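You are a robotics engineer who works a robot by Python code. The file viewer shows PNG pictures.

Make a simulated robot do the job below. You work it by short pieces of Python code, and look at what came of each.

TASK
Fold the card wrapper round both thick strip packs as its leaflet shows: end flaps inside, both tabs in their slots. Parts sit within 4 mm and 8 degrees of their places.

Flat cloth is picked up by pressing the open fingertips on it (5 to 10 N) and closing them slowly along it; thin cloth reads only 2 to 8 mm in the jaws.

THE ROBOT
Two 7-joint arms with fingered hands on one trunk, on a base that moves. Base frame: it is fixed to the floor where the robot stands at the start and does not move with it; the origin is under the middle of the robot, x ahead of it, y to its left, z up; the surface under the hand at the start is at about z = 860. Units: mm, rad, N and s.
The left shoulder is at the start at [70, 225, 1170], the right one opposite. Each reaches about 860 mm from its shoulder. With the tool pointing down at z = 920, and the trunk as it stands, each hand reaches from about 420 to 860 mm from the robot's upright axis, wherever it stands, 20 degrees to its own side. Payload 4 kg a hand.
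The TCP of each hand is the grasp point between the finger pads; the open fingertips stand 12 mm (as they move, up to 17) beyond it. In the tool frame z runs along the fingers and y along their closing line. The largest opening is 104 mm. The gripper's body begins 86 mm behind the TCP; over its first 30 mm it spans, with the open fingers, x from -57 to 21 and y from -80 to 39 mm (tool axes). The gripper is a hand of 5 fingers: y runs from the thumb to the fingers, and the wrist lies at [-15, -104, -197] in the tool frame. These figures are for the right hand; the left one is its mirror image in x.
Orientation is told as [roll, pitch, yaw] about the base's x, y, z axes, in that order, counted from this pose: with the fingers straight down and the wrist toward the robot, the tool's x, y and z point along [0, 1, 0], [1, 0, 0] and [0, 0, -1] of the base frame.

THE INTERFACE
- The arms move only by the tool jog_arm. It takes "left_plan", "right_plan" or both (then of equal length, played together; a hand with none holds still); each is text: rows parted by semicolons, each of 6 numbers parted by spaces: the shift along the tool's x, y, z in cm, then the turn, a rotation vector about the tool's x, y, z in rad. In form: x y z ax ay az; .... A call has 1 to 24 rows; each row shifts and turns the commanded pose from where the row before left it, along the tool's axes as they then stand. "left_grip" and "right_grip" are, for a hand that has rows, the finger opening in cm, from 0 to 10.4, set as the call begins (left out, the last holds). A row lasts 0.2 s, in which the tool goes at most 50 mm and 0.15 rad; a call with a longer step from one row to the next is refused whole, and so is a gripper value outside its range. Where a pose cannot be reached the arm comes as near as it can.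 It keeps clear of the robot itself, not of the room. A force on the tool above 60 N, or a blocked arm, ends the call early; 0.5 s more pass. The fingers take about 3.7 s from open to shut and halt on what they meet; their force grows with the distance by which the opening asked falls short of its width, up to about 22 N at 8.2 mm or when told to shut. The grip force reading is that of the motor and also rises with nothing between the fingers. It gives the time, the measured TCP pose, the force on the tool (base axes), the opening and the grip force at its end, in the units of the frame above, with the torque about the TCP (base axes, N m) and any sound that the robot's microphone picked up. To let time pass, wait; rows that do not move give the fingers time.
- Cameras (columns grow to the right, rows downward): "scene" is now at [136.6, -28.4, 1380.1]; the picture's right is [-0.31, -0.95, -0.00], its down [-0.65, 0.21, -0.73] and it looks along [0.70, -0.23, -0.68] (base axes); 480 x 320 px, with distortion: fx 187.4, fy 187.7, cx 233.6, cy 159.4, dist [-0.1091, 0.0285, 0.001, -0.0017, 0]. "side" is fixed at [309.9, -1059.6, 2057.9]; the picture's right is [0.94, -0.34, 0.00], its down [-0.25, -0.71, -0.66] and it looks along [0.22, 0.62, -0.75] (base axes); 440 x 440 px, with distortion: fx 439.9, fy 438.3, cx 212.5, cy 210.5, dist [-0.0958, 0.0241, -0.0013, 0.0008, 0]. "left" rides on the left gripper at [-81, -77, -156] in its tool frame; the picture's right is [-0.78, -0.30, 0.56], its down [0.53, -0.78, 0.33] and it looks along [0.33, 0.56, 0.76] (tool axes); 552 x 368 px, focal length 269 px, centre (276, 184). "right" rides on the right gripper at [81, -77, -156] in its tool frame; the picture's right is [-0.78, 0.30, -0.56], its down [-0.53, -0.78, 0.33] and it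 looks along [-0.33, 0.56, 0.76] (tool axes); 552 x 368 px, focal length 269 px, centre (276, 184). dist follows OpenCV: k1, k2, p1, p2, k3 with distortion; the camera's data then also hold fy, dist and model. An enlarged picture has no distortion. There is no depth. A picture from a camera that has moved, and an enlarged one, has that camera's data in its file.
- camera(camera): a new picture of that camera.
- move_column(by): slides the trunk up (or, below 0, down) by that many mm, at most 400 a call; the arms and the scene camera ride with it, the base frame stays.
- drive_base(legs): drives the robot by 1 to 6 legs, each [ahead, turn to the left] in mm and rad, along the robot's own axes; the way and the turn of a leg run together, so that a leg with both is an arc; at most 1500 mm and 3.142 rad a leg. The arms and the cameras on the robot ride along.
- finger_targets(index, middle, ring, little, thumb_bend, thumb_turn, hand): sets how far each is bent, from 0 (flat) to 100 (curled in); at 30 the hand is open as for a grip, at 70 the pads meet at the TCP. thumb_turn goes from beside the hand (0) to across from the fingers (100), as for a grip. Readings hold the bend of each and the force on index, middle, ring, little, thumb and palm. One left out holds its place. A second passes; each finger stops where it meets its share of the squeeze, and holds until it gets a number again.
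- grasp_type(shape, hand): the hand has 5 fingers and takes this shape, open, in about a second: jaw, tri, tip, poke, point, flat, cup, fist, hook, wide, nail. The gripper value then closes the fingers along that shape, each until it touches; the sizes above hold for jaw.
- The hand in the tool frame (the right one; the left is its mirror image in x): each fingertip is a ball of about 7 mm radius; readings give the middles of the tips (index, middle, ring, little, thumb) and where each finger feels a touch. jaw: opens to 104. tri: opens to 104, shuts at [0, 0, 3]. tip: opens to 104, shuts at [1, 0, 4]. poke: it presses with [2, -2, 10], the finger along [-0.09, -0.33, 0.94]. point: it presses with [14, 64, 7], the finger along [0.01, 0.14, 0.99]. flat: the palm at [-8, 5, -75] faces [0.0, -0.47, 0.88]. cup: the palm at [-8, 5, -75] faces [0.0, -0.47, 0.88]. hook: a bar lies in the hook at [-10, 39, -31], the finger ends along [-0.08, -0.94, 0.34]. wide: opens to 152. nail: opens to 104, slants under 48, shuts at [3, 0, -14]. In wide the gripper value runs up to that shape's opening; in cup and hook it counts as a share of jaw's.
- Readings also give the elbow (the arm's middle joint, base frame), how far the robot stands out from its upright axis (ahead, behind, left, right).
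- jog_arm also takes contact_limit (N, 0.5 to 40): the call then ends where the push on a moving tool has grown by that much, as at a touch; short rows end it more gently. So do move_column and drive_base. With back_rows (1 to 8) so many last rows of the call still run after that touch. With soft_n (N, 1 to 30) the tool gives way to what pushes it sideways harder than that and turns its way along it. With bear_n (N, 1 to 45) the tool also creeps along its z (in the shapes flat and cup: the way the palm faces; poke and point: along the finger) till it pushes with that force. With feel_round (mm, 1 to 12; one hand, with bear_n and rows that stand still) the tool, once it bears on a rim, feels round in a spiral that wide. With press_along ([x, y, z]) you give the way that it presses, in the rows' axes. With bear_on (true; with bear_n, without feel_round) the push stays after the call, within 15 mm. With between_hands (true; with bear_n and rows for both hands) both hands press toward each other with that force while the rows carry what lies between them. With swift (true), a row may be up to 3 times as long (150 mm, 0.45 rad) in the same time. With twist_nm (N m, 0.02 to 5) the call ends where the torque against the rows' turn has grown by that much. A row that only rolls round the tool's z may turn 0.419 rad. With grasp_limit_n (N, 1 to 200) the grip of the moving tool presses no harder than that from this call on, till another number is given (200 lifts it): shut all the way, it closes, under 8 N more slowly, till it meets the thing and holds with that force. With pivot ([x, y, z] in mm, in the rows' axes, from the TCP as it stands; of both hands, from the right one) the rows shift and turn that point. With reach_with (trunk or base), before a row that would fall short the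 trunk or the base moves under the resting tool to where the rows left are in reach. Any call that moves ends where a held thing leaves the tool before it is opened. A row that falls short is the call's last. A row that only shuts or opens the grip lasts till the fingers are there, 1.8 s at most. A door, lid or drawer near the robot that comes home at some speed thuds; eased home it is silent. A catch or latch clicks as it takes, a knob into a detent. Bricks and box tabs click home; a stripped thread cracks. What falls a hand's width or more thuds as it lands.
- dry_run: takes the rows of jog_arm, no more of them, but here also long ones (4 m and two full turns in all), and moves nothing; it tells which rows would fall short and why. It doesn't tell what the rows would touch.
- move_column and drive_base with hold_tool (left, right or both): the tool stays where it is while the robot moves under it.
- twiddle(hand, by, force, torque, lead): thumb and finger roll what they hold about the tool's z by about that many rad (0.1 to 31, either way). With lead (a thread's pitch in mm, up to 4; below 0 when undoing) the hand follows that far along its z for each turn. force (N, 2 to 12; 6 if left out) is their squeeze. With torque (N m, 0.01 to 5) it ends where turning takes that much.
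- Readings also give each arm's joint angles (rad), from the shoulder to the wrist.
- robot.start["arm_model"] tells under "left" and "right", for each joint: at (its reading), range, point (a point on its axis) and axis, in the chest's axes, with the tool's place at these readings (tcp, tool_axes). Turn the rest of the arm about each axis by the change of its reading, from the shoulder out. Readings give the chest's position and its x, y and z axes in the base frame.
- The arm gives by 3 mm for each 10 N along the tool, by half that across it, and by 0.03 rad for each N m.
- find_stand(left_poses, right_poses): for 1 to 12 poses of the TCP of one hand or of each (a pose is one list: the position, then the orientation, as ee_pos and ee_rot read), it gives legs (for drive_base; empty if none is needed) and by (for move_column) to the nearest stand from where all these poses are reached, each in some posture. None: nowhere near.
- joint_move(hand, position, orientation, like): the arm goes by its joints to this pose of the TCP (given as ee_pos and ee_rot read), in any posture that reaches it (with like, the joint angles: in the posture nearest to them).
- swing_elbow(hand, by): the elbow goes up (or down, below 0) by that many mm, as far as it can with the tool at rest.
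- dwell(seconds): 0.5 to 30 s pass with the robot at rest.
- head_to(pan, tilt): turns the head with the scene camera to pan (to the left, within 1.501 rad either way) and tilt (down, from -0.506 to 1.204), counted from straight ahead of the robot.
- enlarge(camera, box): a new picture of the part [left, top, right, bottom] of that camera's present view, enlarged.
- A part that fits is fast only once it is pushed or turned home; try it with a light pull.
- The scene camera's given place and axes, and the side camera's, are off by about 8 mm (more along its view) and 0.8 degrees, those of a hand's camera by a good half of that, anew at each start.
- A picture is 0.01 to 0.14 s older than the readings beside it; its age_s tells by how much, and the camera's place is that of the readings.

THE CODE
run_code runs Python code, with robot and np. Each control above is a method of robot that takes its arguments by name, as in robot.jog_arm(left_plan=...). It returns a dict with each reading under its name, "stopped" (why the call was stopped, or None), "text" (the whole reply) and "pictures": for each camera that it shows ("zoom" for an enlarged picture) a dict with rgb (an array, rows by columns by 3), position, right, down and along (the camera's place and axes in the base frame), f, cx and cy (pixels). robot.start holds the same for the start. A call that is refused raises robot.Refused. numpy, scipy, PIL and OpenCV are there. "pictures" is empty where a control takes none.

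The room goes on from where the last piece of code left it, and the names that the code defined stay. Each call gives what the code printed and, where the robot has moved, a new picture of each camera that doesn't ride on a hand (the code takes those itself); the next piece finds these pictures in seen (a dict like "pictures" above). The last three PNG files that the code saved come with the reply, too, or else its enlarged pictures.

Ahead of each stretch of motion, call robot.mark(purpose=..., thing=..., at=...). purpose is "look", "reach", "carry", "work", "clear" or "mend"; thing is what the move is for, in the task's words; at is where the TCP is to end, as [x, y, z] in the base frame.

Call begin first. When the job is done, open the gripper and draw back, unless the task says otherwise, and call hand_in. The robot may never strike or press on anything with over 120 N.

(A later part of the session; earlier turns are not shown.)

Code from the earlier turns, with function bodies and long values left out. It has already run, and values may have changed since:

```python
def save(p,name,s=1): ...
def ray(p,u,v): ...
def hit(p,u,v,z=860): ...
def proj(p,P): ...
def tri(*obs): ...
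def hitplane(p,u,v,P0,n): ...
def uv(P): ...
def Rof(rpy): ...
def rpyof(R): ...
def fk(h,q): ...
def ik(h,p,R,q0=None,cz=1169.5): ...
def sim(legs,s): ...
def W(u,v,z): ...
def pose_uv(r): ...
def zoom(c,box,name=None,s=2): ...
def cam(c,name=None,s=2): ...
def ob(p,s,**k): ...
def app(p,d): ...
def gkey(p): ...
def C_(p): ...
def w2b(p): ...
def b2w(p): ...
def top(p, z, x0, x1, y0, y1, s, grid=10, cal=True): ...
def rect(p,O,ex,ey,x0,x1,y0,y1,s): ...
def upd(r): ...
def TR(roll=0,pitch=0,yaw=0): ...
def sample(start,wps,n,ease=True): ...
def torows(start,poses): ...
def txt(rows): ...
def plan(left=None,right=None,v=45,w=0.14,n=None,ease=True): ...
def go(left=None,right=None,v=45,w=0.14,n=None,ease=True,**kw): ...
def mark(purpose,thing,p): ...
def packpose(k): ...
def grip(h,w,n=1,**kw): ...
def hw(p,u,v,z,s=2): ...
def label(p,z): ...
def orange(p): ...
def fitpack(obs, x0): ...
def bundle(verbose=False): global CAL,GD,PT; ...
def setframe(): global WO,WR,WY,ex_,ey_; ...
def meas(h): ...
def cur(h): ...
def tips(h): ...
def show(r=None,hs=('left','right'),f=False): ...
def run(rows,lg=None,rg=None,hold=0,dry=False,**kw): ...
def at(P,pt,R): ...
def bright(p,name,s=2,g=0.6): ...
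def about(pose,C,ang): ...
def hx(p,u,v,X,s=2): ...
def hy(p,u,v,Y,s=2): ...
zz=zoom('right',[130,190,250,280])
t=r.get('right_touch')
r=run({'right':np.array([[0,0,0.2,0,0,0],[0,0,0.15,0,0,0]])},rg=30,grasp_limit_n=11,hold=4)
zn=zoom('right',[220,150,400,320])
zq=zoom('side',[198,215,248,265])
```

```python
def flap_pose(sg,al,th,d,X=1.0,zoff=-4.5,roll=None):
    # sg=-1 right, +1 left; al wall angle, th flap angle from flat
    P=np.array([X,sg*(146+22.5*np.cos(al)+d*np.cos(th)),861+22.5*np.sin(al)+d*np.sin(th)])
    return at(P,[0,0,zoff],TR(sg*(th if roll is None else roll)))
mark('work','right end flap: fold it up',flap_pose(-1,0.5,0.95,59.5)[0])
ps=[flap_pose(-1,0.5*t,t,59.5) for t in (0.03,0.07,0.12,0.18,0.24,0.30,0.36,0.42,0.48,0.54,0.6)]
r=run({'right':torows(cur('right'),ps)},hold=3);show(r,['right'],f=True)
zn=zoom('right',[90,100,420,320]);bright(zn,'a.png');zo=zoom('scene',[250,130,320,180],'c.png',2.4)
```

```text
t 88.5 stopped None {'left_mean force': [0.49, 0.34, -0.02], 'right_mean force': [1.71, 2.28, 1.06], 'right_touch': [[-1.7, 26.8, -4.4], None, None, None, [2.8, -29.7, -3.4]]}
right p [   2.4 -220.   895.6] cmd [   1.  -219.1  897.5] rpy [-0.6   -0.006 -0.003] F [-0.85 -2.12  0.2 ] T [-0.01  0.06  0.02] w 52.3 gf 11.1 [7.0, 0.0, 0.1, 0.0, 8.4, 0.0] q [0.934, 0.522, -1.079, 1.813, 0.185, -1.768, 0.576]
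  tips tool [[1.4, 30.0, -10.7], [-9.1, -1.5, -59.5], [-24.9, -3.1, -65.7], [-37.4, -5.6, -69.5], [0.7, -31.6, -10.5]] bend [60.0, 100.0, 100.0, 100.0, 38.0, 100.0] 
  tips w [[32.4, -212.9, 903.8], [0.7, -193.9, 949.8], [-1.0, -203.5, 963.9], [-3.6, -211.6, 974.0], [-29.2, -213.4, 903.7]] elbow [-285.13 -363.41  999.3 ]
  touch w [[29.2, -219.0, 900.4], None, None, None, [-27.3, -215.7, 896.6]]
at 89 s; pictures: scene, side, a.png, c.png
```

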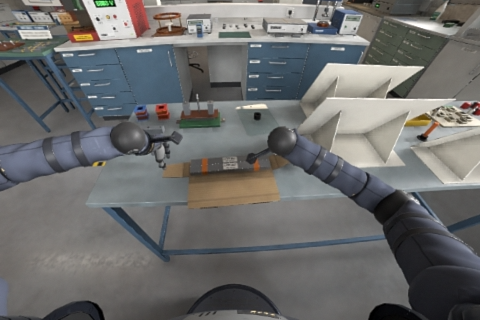

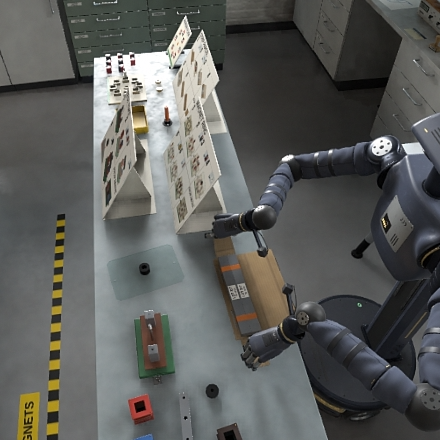

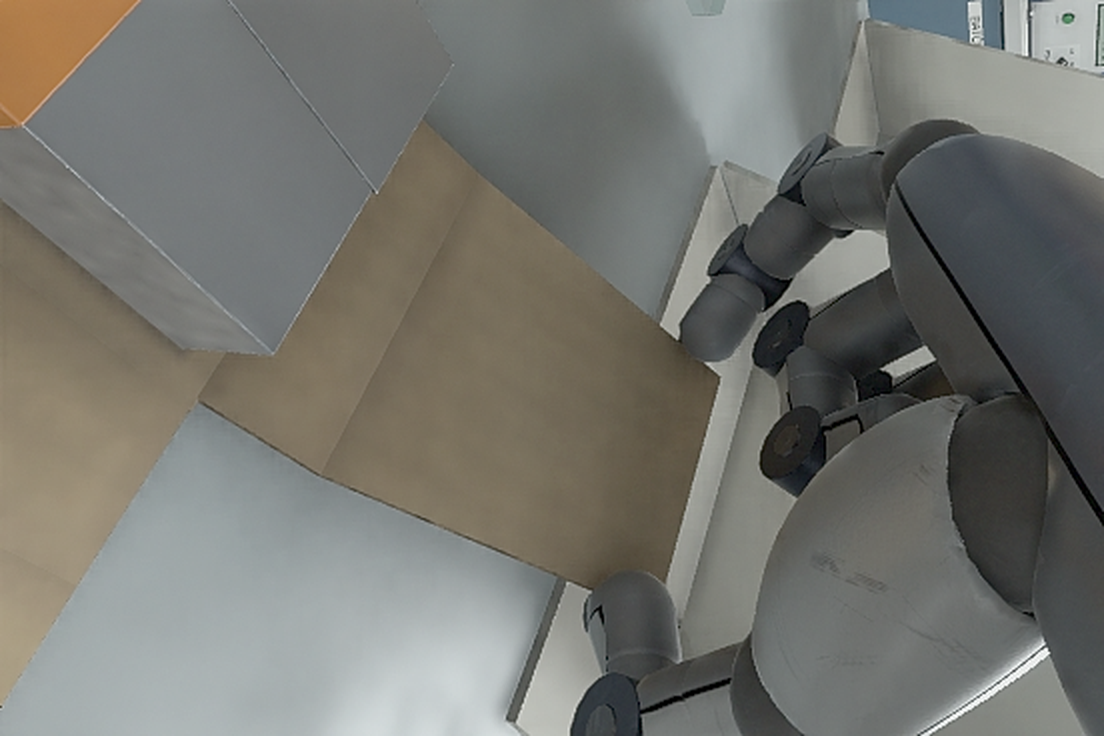

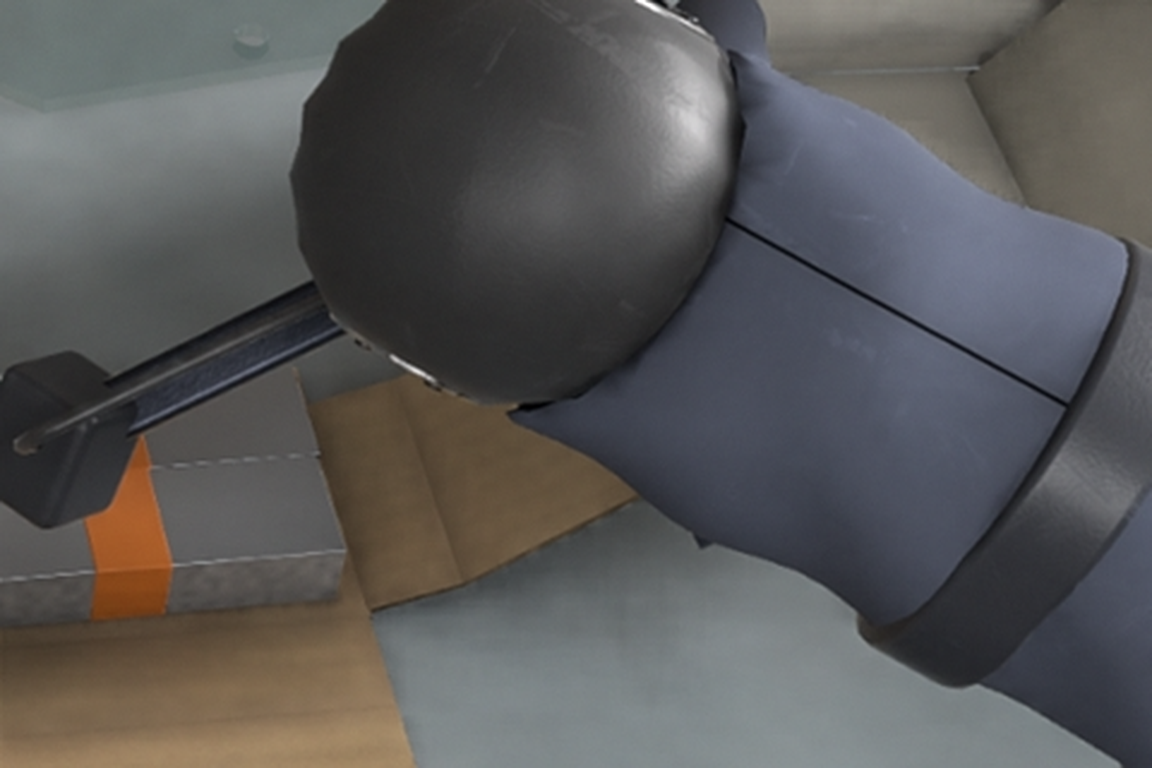

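```python
print(hx(zn,200,402,-32.3),hx(zn,322,474,-32.3),hx(zn,720,376,27.7))
ps=[flap_pose(-1,0.36+(t-0.6)*0.85,t,59.0,X=0.8,roll=min(t,0.6+(t-0.6)*0.9)) for t in (0.64,0.70,0.76,0.82,0.88,0.94,1.0,1.05,1.08)]
run({'right':torows(cur('right'),ps)},dry=True)
r=run({'right':torows(cur('right'),ps)},hold=0);show(r,['right'],f=True)
zn=cam('right');bright(zn,'a.png');zo=zoom('scene',[250,130,320,180],'c.png',2.4)
```

```text
[ -32.3  -146.93  862.63] [ -32.3  -166.63  870.93] [  27.7  -226.51  904.99]
every row is in reach
right fingertips at the last pose, as now bent (base frame): [[625.0, -257.0, 930.0], [653.0, -297.0, 963.0], [655.0, -295.0, 980.0], [656.0, -293.0, 993.0], [687.0, -264.0, 930.0]]
t 90.3 stopped stopped in row 8 (right hand): the held thing left the tool; the commanded pose is now the measured one {'stopped in row 8 (right hand)': 'the held thing left the tool; the commanded pose is now the measured one'}
right p [   2.8 -194.4  923.2] cmd [   2.8 -194.4  923.2] rpy [-0.994 -0.007  0.001] F [-0.82  0.1  -0.4 ] T [ 0.   -0.04  0.  ] w 30.5 gf 0.1 [0.0, 0.0, 0.1, 0.0, 0.0, 0.1] q [1.068, 0.353, -1.337, 1.696, -0.016, -1.993, 0.476]
  tips tool [[2.4, 20.3, -14.8], [-8.4, -4.2, -53.9], [-24.7, -6.7, -61.9], [-37.2, -7.8, -66.7], [2.0, -21.2, -16.0]] bend [72.0, 98.0, 99.0, 100.0, 50.0, 100.0] 
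  tips w [[23.0, -180.7, 929.4], [-1.7, -153.8, 959.6], [-4.3, -156.0, 977.6], [-5.5, -158.8, 990.7], [-18.5, -179.9, 930.1]] elbow [-239.58 -315.09 1024.  ]
at 90 s; pictures: scene, side, a.png, c.png
```

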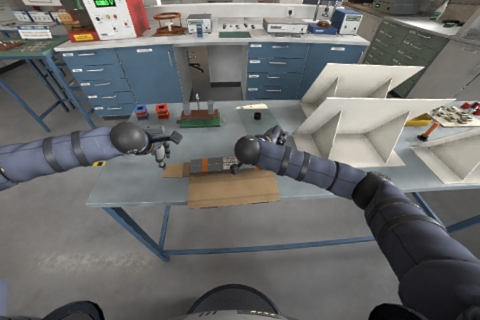

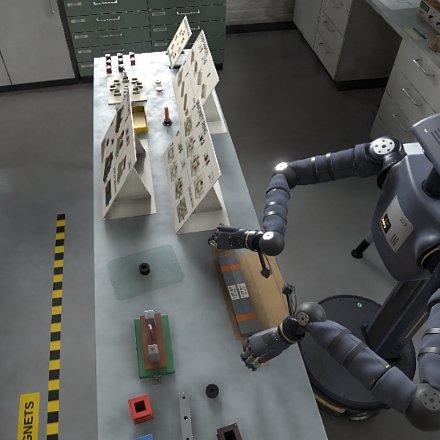

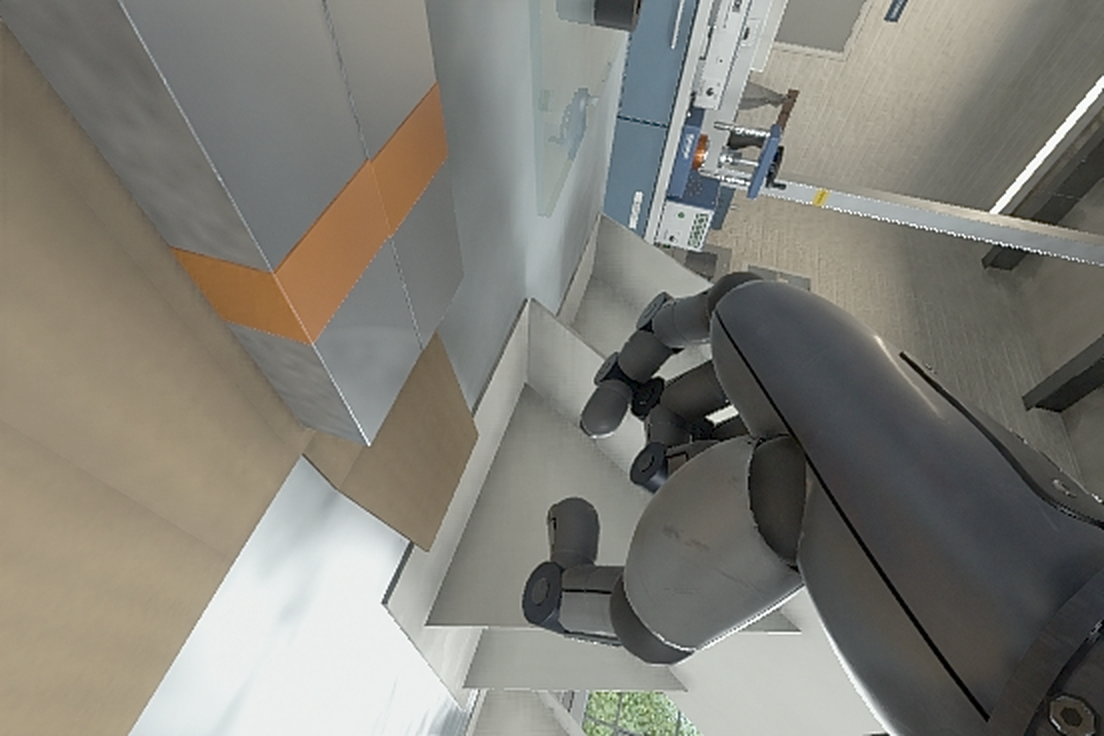

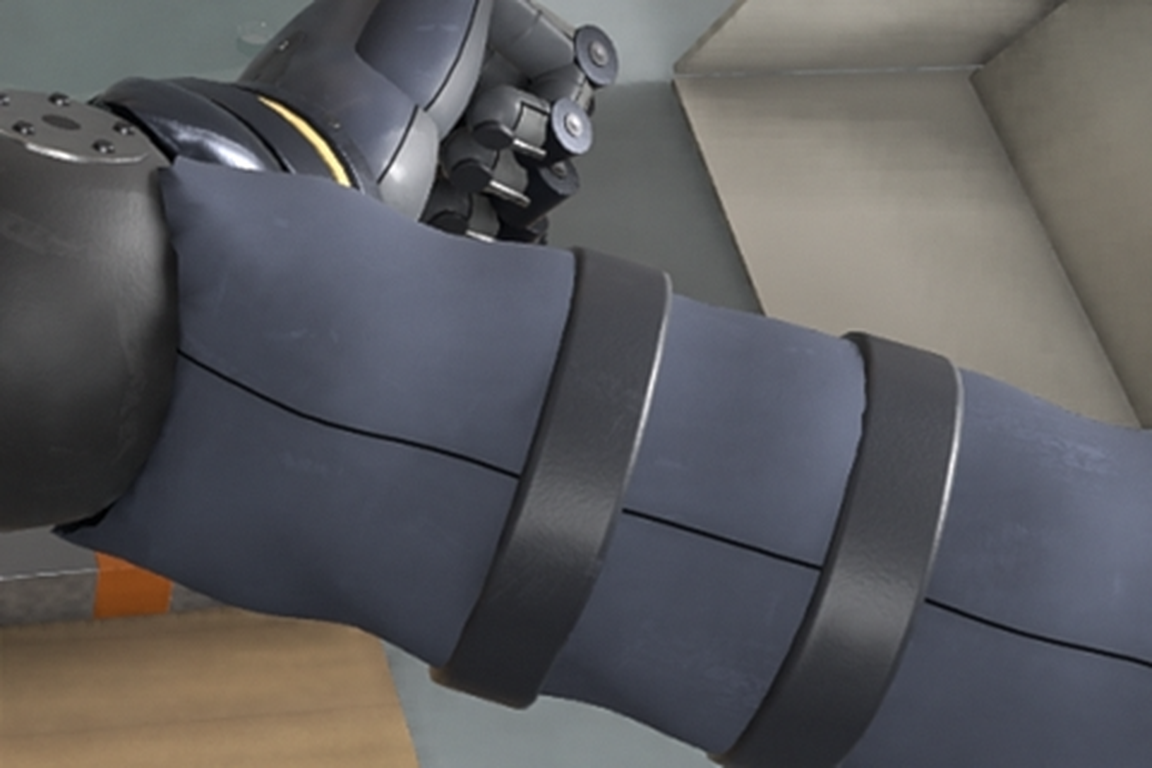

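```python
print(hx(zn,304,454,-32.3),hx(zn,339,490,-32.3),hx(zn,428,551,-26.3),hx(zn,478,436,27.7))
zz=zoom('right',[135,200,255,280]);bright(zz,'a.png',2,0.7)
zq=zoom('side',[198,215,268,285]);bright(zq,'b.png',2,0.7)
```

```text
[ -32.3  -142.48  864.46] [ -32.3  -163.33  867.18] [ -26.3  -227.87  880.12] [  27.7  -234.9   878.48]
at 90 s; pictures: a.png, b.png
```

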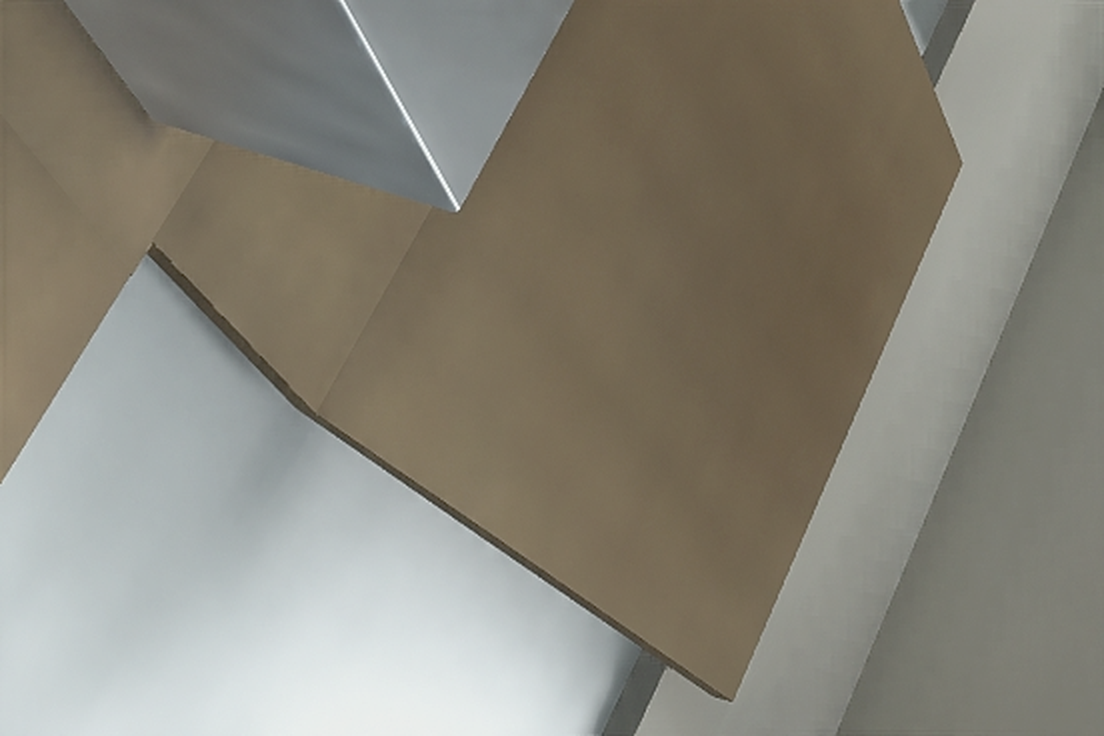

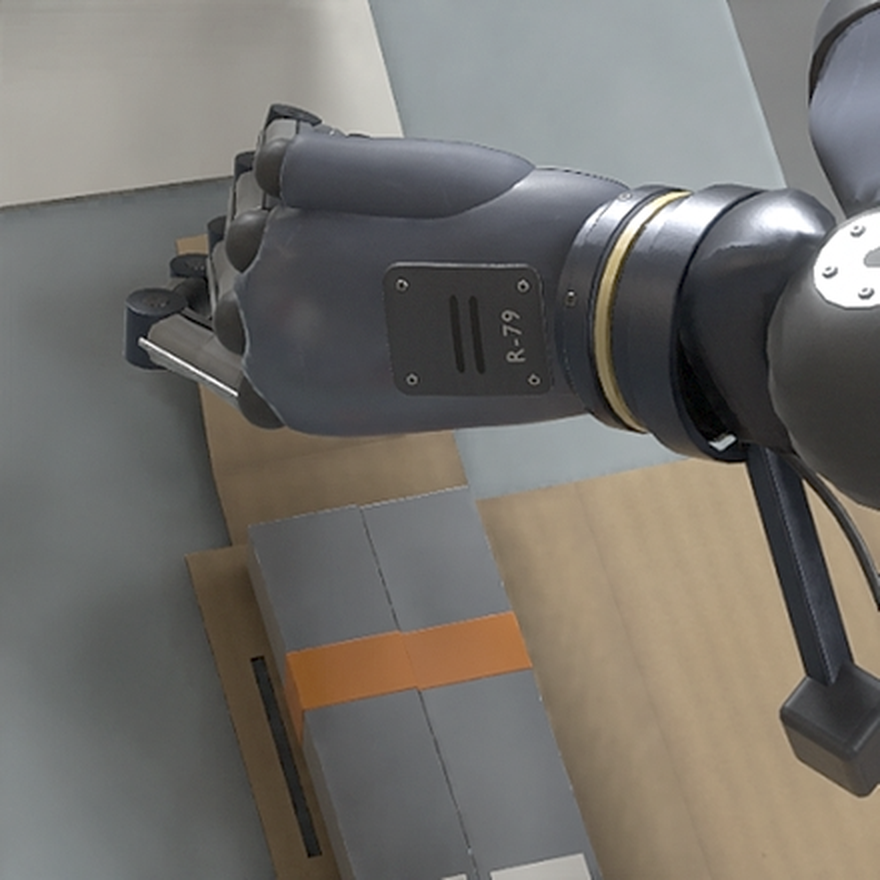

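```python
mark('reach','right end flap: hold its edges with the pads',[0.7,-225,864.5])
r=go(right=[([1.5,-215,900],TR(-0.5)),([0.7,-224.5,865],TR())],rg=62,v=20,w=0.14);show(r,['right'],f=True)
zn=zoom('right',[150,110,420,320]);bright(zn,'a.png');zq=zoom('side',[198,215,248,265]);bright(zq,'b.png',2,0.7);zo=zoom('scene',[265,140,320,180],'c.png',2.4)
```

```text
t 92.8 stopped None {'right_touch': [None, None, None, None, [-3.7, -38.4, 5.3]]}
right p [   1.3 -223.4  866. ] cmd [   0.7 -224.5  865. ] rpy [0.001 0.001 0.003] F [0.38 0.15 2.3 ] T [-0.    0.12  0.03] w 62.2 gf 0.1 [0.0, 0.0, 0.0, 0.1, 2.3, 0.1] q [0.719, 0.696, -0.745, 1.817, 0.611, -1.347, 0.639]
  tips tool [[0.1, 37.3, -2.3], [-8.5, -3.6, -46.3], [-25.3, -6.2, -54.6], [-38.1, -7.6, -62.0], [0.7, -39.2, -3.5]] bend [49.0, 93.0, 95.0, 96.0, 38.0, 100.0] 
  tips w [[38.6, -223.2, 868.3], [-2.2, -232.0, 912.3], [-4.8, -248.8, 920.6], [-6.1, -261.6, 928.0], [-37.9, -222.8, 869.5]] elbow [-350.38 -408.71  981.5 ]
  touch w [None, None, None, None, [-37.1, -227.2, 860.7]]
at 93 s; pictures: scene, side, a.png, b.png, c.png
```

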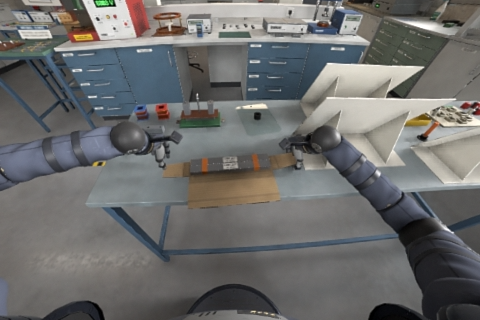

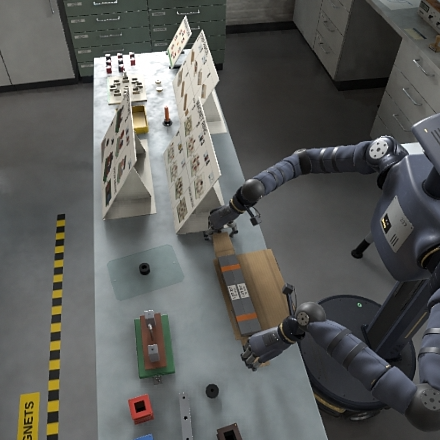

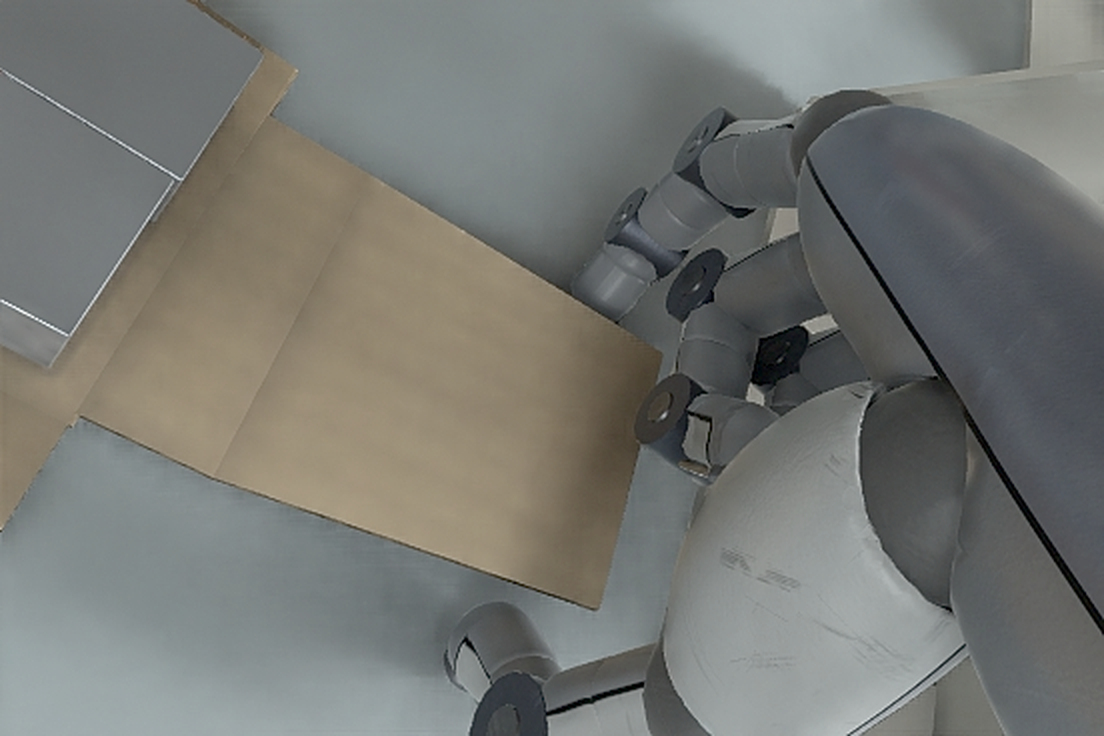

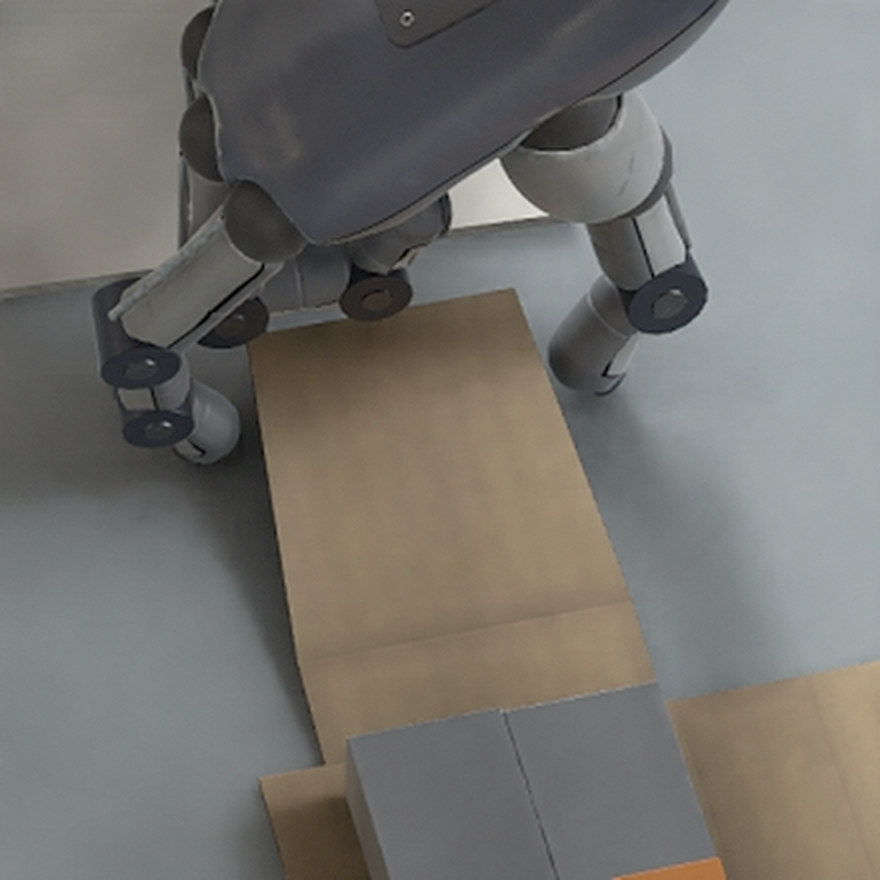

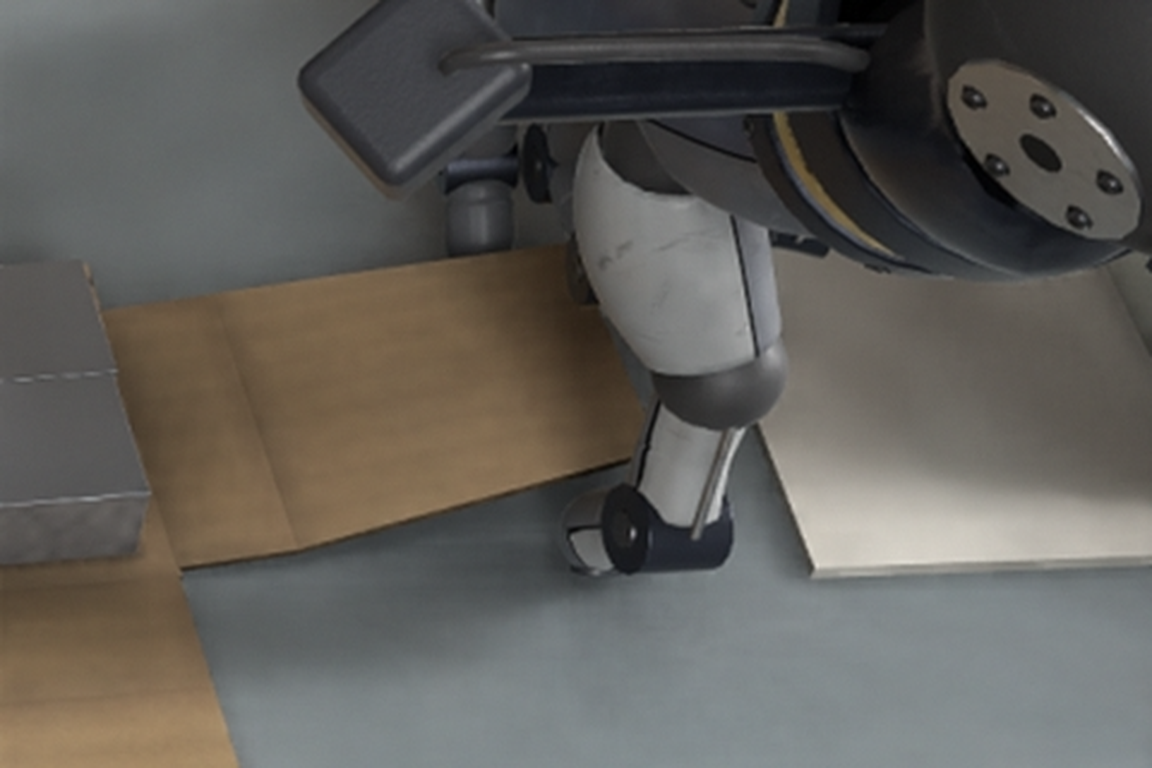

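```python
def T3(*o):
    X,e=tri(*[(C_(p),(u+.5)/s,(v+.5)/s) for p,s,u,v in o]);return b2w(X).round(1),e
print('tip near',T3((zn,2,597,608),(zq,2,514,288)));print('tip far',T3((zn,2,662,352),(zq,2,249,335)))
print('hinge near',T3((zn,2,216,477),(zq,2,632,599),(zo,2.4,298,549)));print('hinge far',T3((zn,2,372,175),(zq,2,302,661)))
print('il',T3((zn,2,80,415),(zo,2.4,180,567)),hw(zn,80,415,861.5));print('bnl',T3((zn,2,297,70),(zq,2,259,777)),hw(zq,259,777,861.5))
```

```text
tip near (array([ -24.9, -235.1,  878.5]), [0.8, 0.8])
tip far (array([  28.3, -234.9,  878.8]), [1.0, 1.0])
hinge near (array([ -31.3, -168.1,  864.2]), [0.5, 0.4, 0.4])
hinge far (array([  33.6, -167.4,  865.4]), [0.4, 0.4])
il (array([ -31.5, -145.7,  861.3]), [0.3, 0.3]) [ -31.35 -145.47  861.5 ]
bnl (array([  46.9, -145.3,  862.2]), [0.6, 0.6]) [  47.07 -146.4   861.5 ]
at 93 s; pictures: none, as the robot has not moved
```

```python
r=go(right=[([1.5,-224.3,865.2],TR())],n=1,rg=30,grasp_limit_n=7,hold=4);show(r,['right'],f=True)
zn=zoom('right',[150,110,420,320]);bright(zn,'b.png')
t=r.get('right_touch');ftp=np.array(r['right_fingertips'])
if t and t[0] and t[4] and abs((t[0][2]+t[4][2]-ftp[0,2]-ftp[4,2])/2)<2.5:
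    zo_=(ftp[0,2]+ftp[4,2])/2;print('zoff',zo_)
    mark('work','right end flap: fold it up',flap_pose(-1,1.3,1.57,57,1.5,zo_,0)[0])
    ps=[flap_pose(-1,0.15+(t-0.2)*0.82,t,57,1.5,zo_,0) for t in (0.25,0.35,0.48,0.62,0.76,0.9,1.04,1.18,1.32,1.46,1.57)]
    r=run({'right':torows(cur('right'),ps)},hold=0);show(r,['right'],f=True)
    zn=cam('right');bright(zn,'a.png');zo=zoom('scene',[235,115,320,185],'c.png',2.4)
```

```text
t 94.9 stopped None {'left_mean force': [-0.17, -0.15, 0.06], 'right_mean force': [-2.84, 1.08, 0.11], 'right_touch': [[2.5, 24.4, -18.0], [-9.4, 22.8, -23.9], None, None, [2.6, -31.4, -19.2]]}
right p [   3.1 -224.3  865.1] cmd [   1.5 -224.3  865.2] rpy [-0.004 -0.008  0.002] F [ 3.55 -0.97  0.9 ] T [-0.11 -0.38  0.08] w 38.9 gf 6.8 [4.6, 11.9, 0.0, 0.1, 10.5, 0.1] q [0.716, 0.696, -0.745, 1.82, 0.599, -1.339, 0.641]
  tips tool [[1.5, 24.5, -13.6], [-9.1, 0.7, -55.0], [-24.9, -6.7, -64.4], [-37.0, -5.8, -69.5], [0.9, -29.8, -13.0]] bend [67.0, 98.0, 100.0, 100.0, 41.0, 100.0] 
  tips w [[27.5, -222.7, 878.9], [3.4, -233.2, 920.1], [-4.0, -248.9, 929.5], [-3.1, -261.0, 934.7], [-26.8, -223.4, 877.9]] elbow [-349.65 -411.44  981.4 ]
  touch w [[27.4, -221.7, 883.3], [25.8, -233.5, 889.2], None, None, [-28.4, -221.7, 884.0]]
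at 95 s; pictures: scene, side, b.png
```

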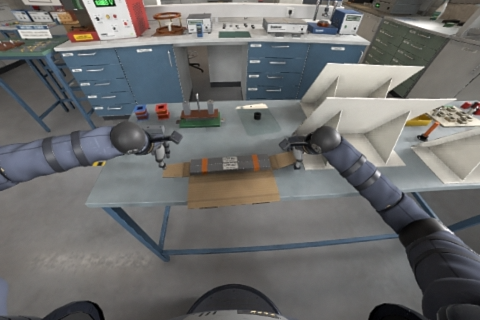

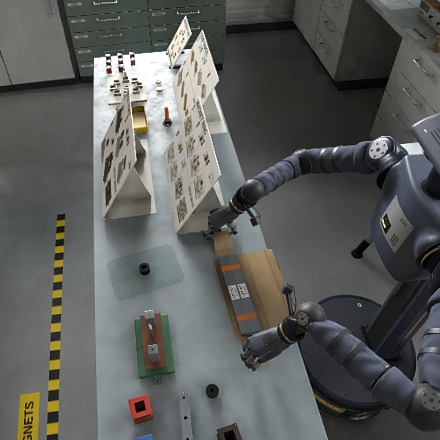

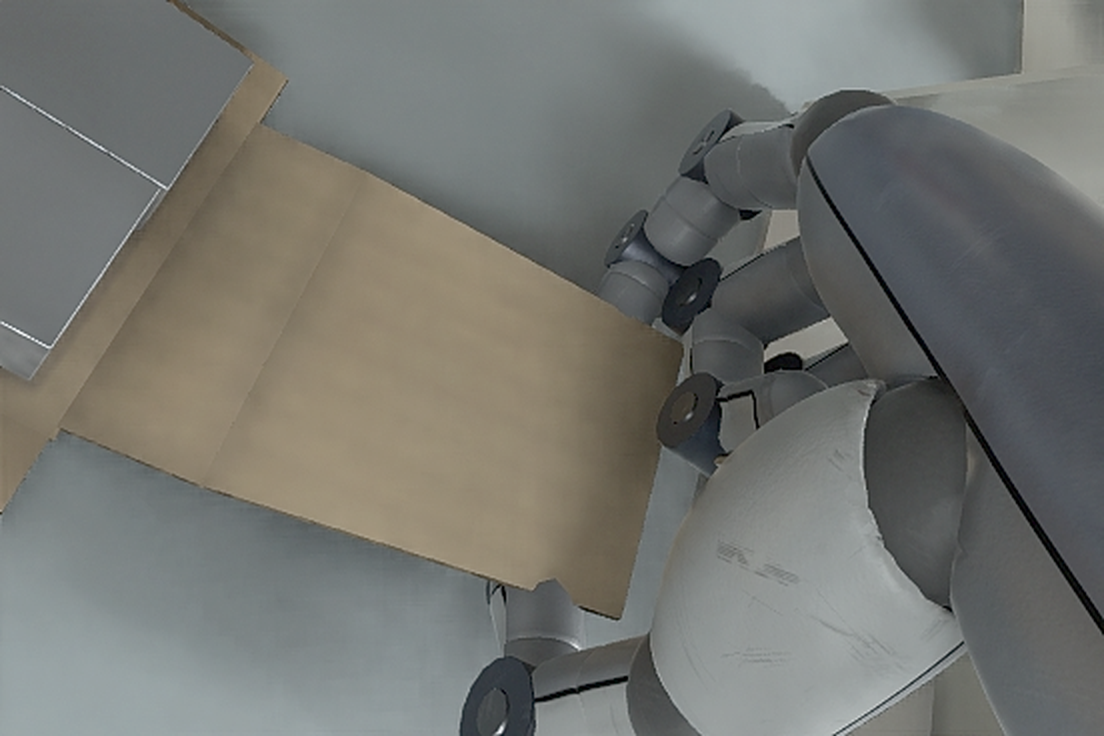

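```python
mark('mend','right end flap: hold its edges with the fingertip pinch',[1.5,-224,879.3])
r=go(right=[([1.5,-224,879.3],TR())],n=4,rg=64);show(r,['right'])
r=upd(robot.grasp_type(shape='tip',hand='right'))
r=grip('right',62);show(r,['right'],f=True)
zn=zoom('right',[150,110,420,320]);bright(zn,'a.png');zq=zoom('side',[198,215,248,265]);bright(zq,'b.png',2,0.7);zo=zoom('scene',[265,140,320,180],'c.png',2.4)
```

```text
t 96.2 stopped None {}
right p [   4.3 -223.7  880.6] cmd [   2.3 -223.9  879.7] rpy [ 0.002  0.002 -0.   ] F [-0.41 -0.76  0.2 ] T [0.01 0.03 0.01] w 63.9 gf 0.0 [0.0, 0.0, 0.0, 0.0, 0.0, 0.0] q [0.744, 0.695, -0.735, 1.829, 0.628, -1.382, 0.637]
t 99.4 stopped None {'left_mean force': [0.15, 0.06, 0.05], 'right_mean force': [0.34, 0.07, -0.02]}
right p [   4.2 -223.8  880.6] cmd [   2.9 -223.9  880. ] rpy [ 0.002  0.    -0.   ] F [ 0.41 -0.05 -0.4 ] T [-0.01 -0.02  0.01] w 62.7 gf 0.0 [0.1, 0.0, 0.1, 0.0, 0.0, 0.1] q [0.744, 0.695, -0.735, 1.829, 0.628, -1.382, 0.637]
  tips tool [[0.2, 37.4, 3.4], [-9.4, -4.1, -47.8], [-24.5, -7.0, -56.1], [-35.8, -8.6, -62.1], [0.3, -40.0, 3.3]] bend [46.0, 93.0, 95.0, 97.0, 46.0, 100.0] 
  tips w [[41.6, -223.6, 877.2], [0.1, -233.3, 928.4], [-2.8, -248.5, 936.7], [-4.4, -259.8, 942.6], [-35.8, -223.5, 877.3]] elbow [-344.42 -410.5   986.6 ]
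at 99 s; pictures: scene, side, a.png, b.png, c.png
```

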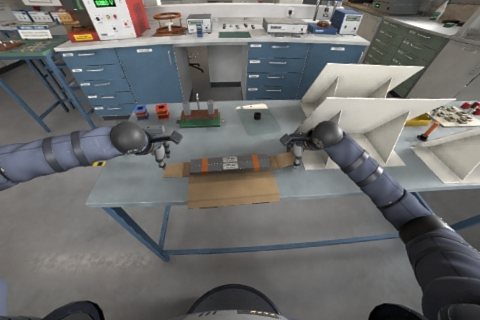

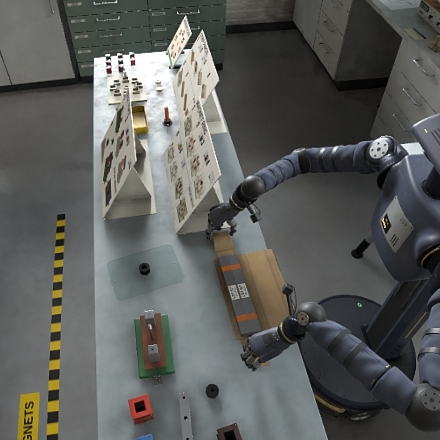

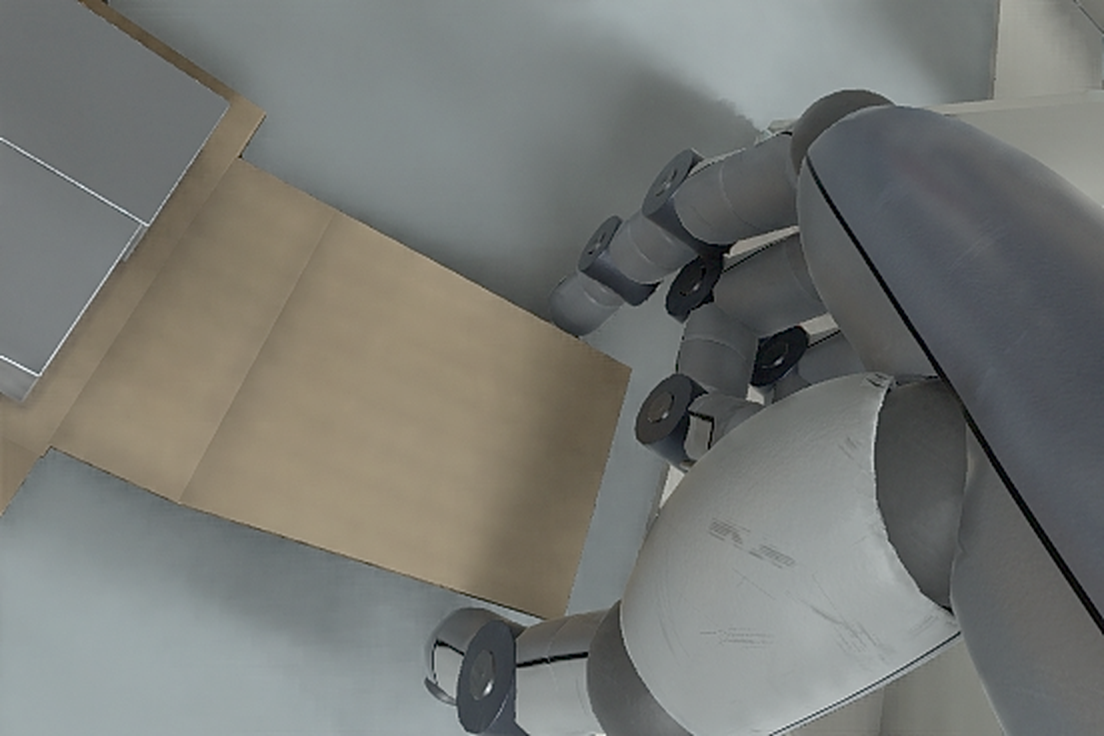

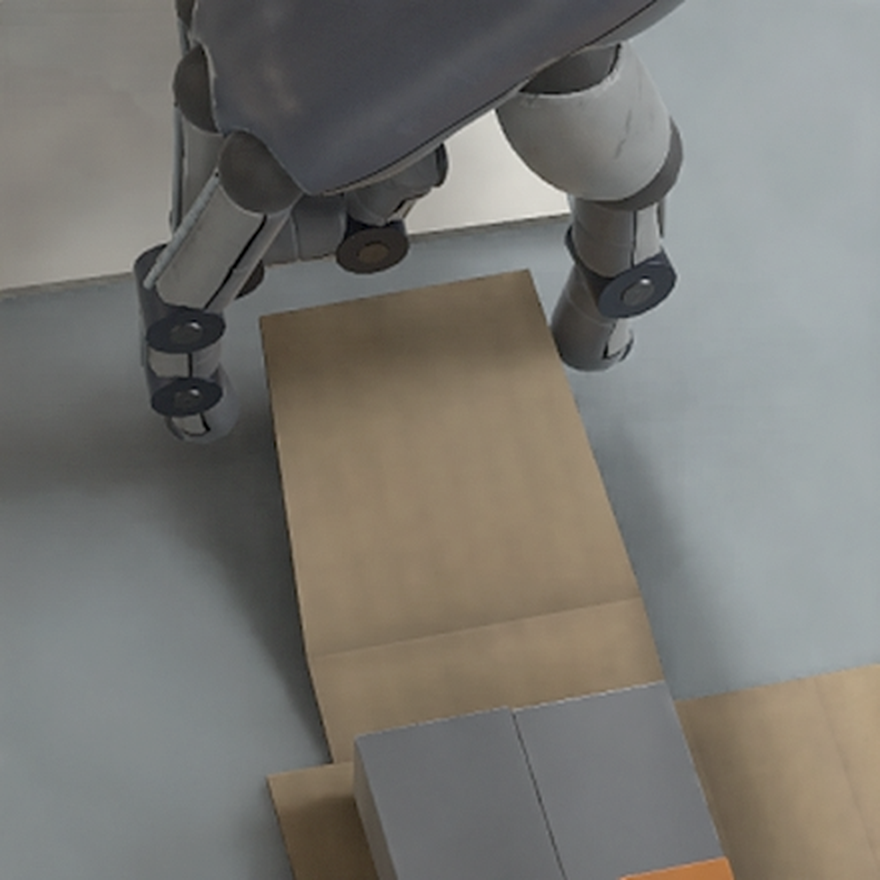

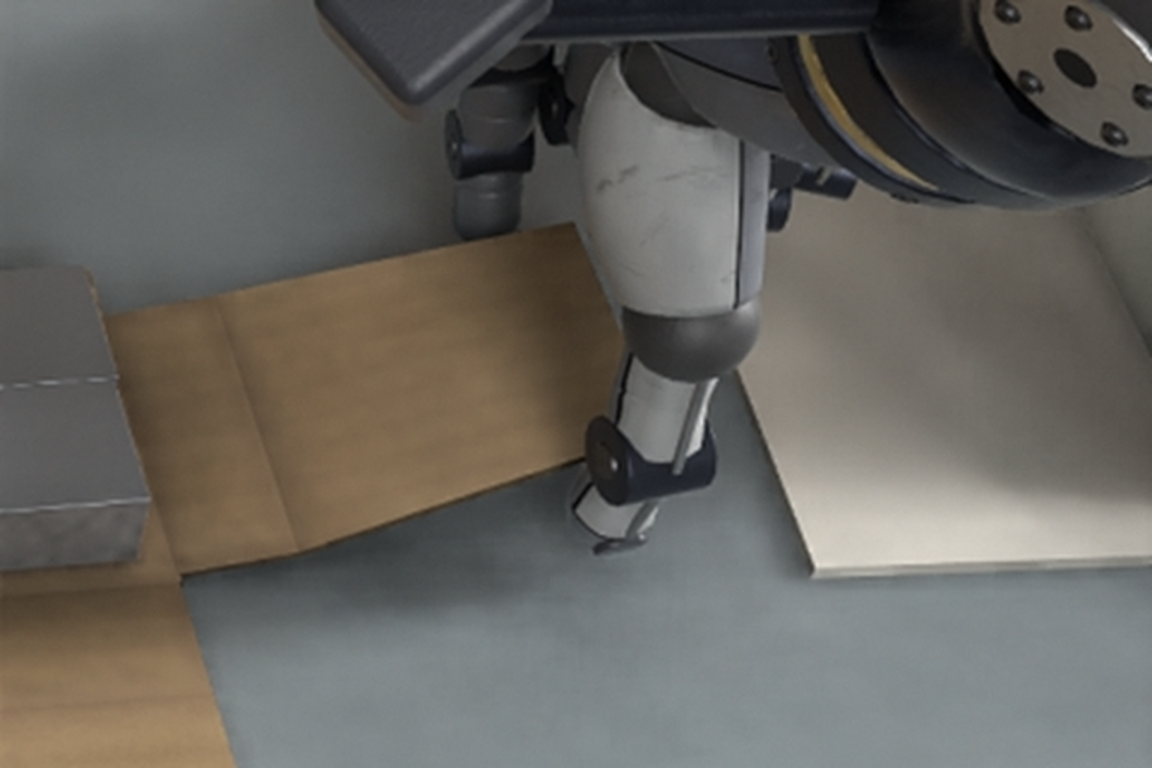

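```python
print('tip far',T3((zn,2,631,369),(zq,2,260,317),(zo,2.4,573,223)));print('tip near',hw(zq,528,269,885.5))
print('hinge near',T3((zn,2,180,503),(zq,2,641,596),(zo,2.4,299,552)));print('hinge far',T3((zn,2,336,208),(zq,2,309,657),(zo,2.4,217,295)))
print('il',hw(zn,51,446,861.5));print('bnl',T3((zn,2,266,113),(zq,2,268,775)),hw(zq,268,775,861.5))
for P in tips('right')[[0,4]]: print(proj(C_(zq),w2b(P))*2,proj(C_(zn),w2b(P))*2,proj(C_(zo),w2b(P))*2.4)
```

```text
tip far (array([  26.7, -234.1,  886.3]), [0.9, 0.2, 0.9])
tip near [ -27.15 -234.77  885.5 ]
hinge near (array([ -32.3, -168.4,  864.8]), [1.3, 0.7, 0.8])
hinge far (array([  32.6, -168. ,  866.2]), [1.0, 0.3, 0.8])
il [ -31.47 -146.82  861.5 ]
bnl (array([  45.7, -146.3,  862.5]), [0.5, 0.5]) [  45.32 -146.47  861.5 ]
[[196.41 402.17]] [[583.78 302.03]] [[488.77 201.08]]
[[584.46 331.56]] [[467.19 657.85]] [[611.79 498.86]]
at 99 s; pictures: none, as the robot has not moved
```

```python
r=go(right=[([0.0,-222.6,884.3],TR())],n=2);show(r,['right'])
r=grip('right',35,grasp_limit_n=7);show(r,['right'],f=True)
zn=zoom('right',[150,110,420,320]);bright(zn,'b.png')
t=r.get('right_touch');ftp=np.array(r['right_fingertips'])
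if t and t[0] and t[4] and not t[1] and abs((t[0][2]+t[4][2]-ftp[0,2]-ftp[4,2])/2)<2.5:
    zo_=(t[0][2]+t[4][2]+ftp[0,2]+ftp[4,2])/4;print('zoff',zo_);X0=cur('right')[0][0]
    mark('work','right end flap: fold it up',flap_pose(-1,1.3,1.57,57,X0,zo_,0)[0])
    ps=[flap_pose(-1,0.19+(t-0.3)*0.8,t,56.8,X0,zo_,0) for t in (0.35,0.46,0.6,0.75,0.9,1.04,1.18,1.32,1.46,1.57)]
    r=run({'right':torows(cur('right'),ps)},hold=0);show(r,['right'],f=True)
    zn=cam('right');bright(zn,'a.png');zo=zoom('scene',[235,115,320,185],'c.png',2.4)
```

```text
t 100.3 stopped None {}
right p [  -2.1 -222.3  882.6] cmd [  -0.6 -222.5  883.8] rpy [ 0.002  0.    -0.   ] F [-0.24 -0.53  0.2 ] T [-0.03  0.02 -0.03] w 62.6 gf 0.0 [0.0, 0.1, 0.1, 0.0, 0.0, 0.0] q [0.744, 0.702, -0.731, 1.85, 0.632, -1.395, 0.644]
t 101.4 stopped None {'left_mean force': [-0.1, -0.12, 0.11], 'right_mean force': [-0.56, 0.24, 0.1], 'right_touch': [[3.0, 27.5, -10.3], None, None, None, [1.3, -27.1, -10.7]]}
right p [  -1.8 -222.4  882.6] cmd [  -1.  -222.5  883.4] rpy [ 0.002  0.002 -0.   ] F [-0.06 -1.12  0.5 ] T [ 0.   -0.04 -0.04] w 42.5 gf 7.1 [4.3, 0.0, 0.1, 0.0, 3.8, 0.0] q [0.744, 0.7, -0.731, 1.848, 0.632, -1.395, 0.644]
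  tips tool [[1.0, 26.7, 3.0], [-8.4, -2.9, -51.5], [-24.9, -6.9, -59.6], [-35.9, -7.1, -65.5], [-0.2, -28.2, 1.3]] bend [56.0, 96.0, 98.0, 99.0, 53.0, 100.0] 
  tips w [[24.9, -221.4, 879.5], [-4.6, -230.9, 934.1], [-8.6, -247.4, 942.2], [-8.8, -258.4, 948.0], [-30.0, -222.6, 881.4]] elbow [-344.94 -409.55  988.  ]
  touch w [[25.7, -219.4, 892.9], None, None, None, [-28.9, -221.1, 893.4]]
at 101 s; pictures: scene, side, b.png
```

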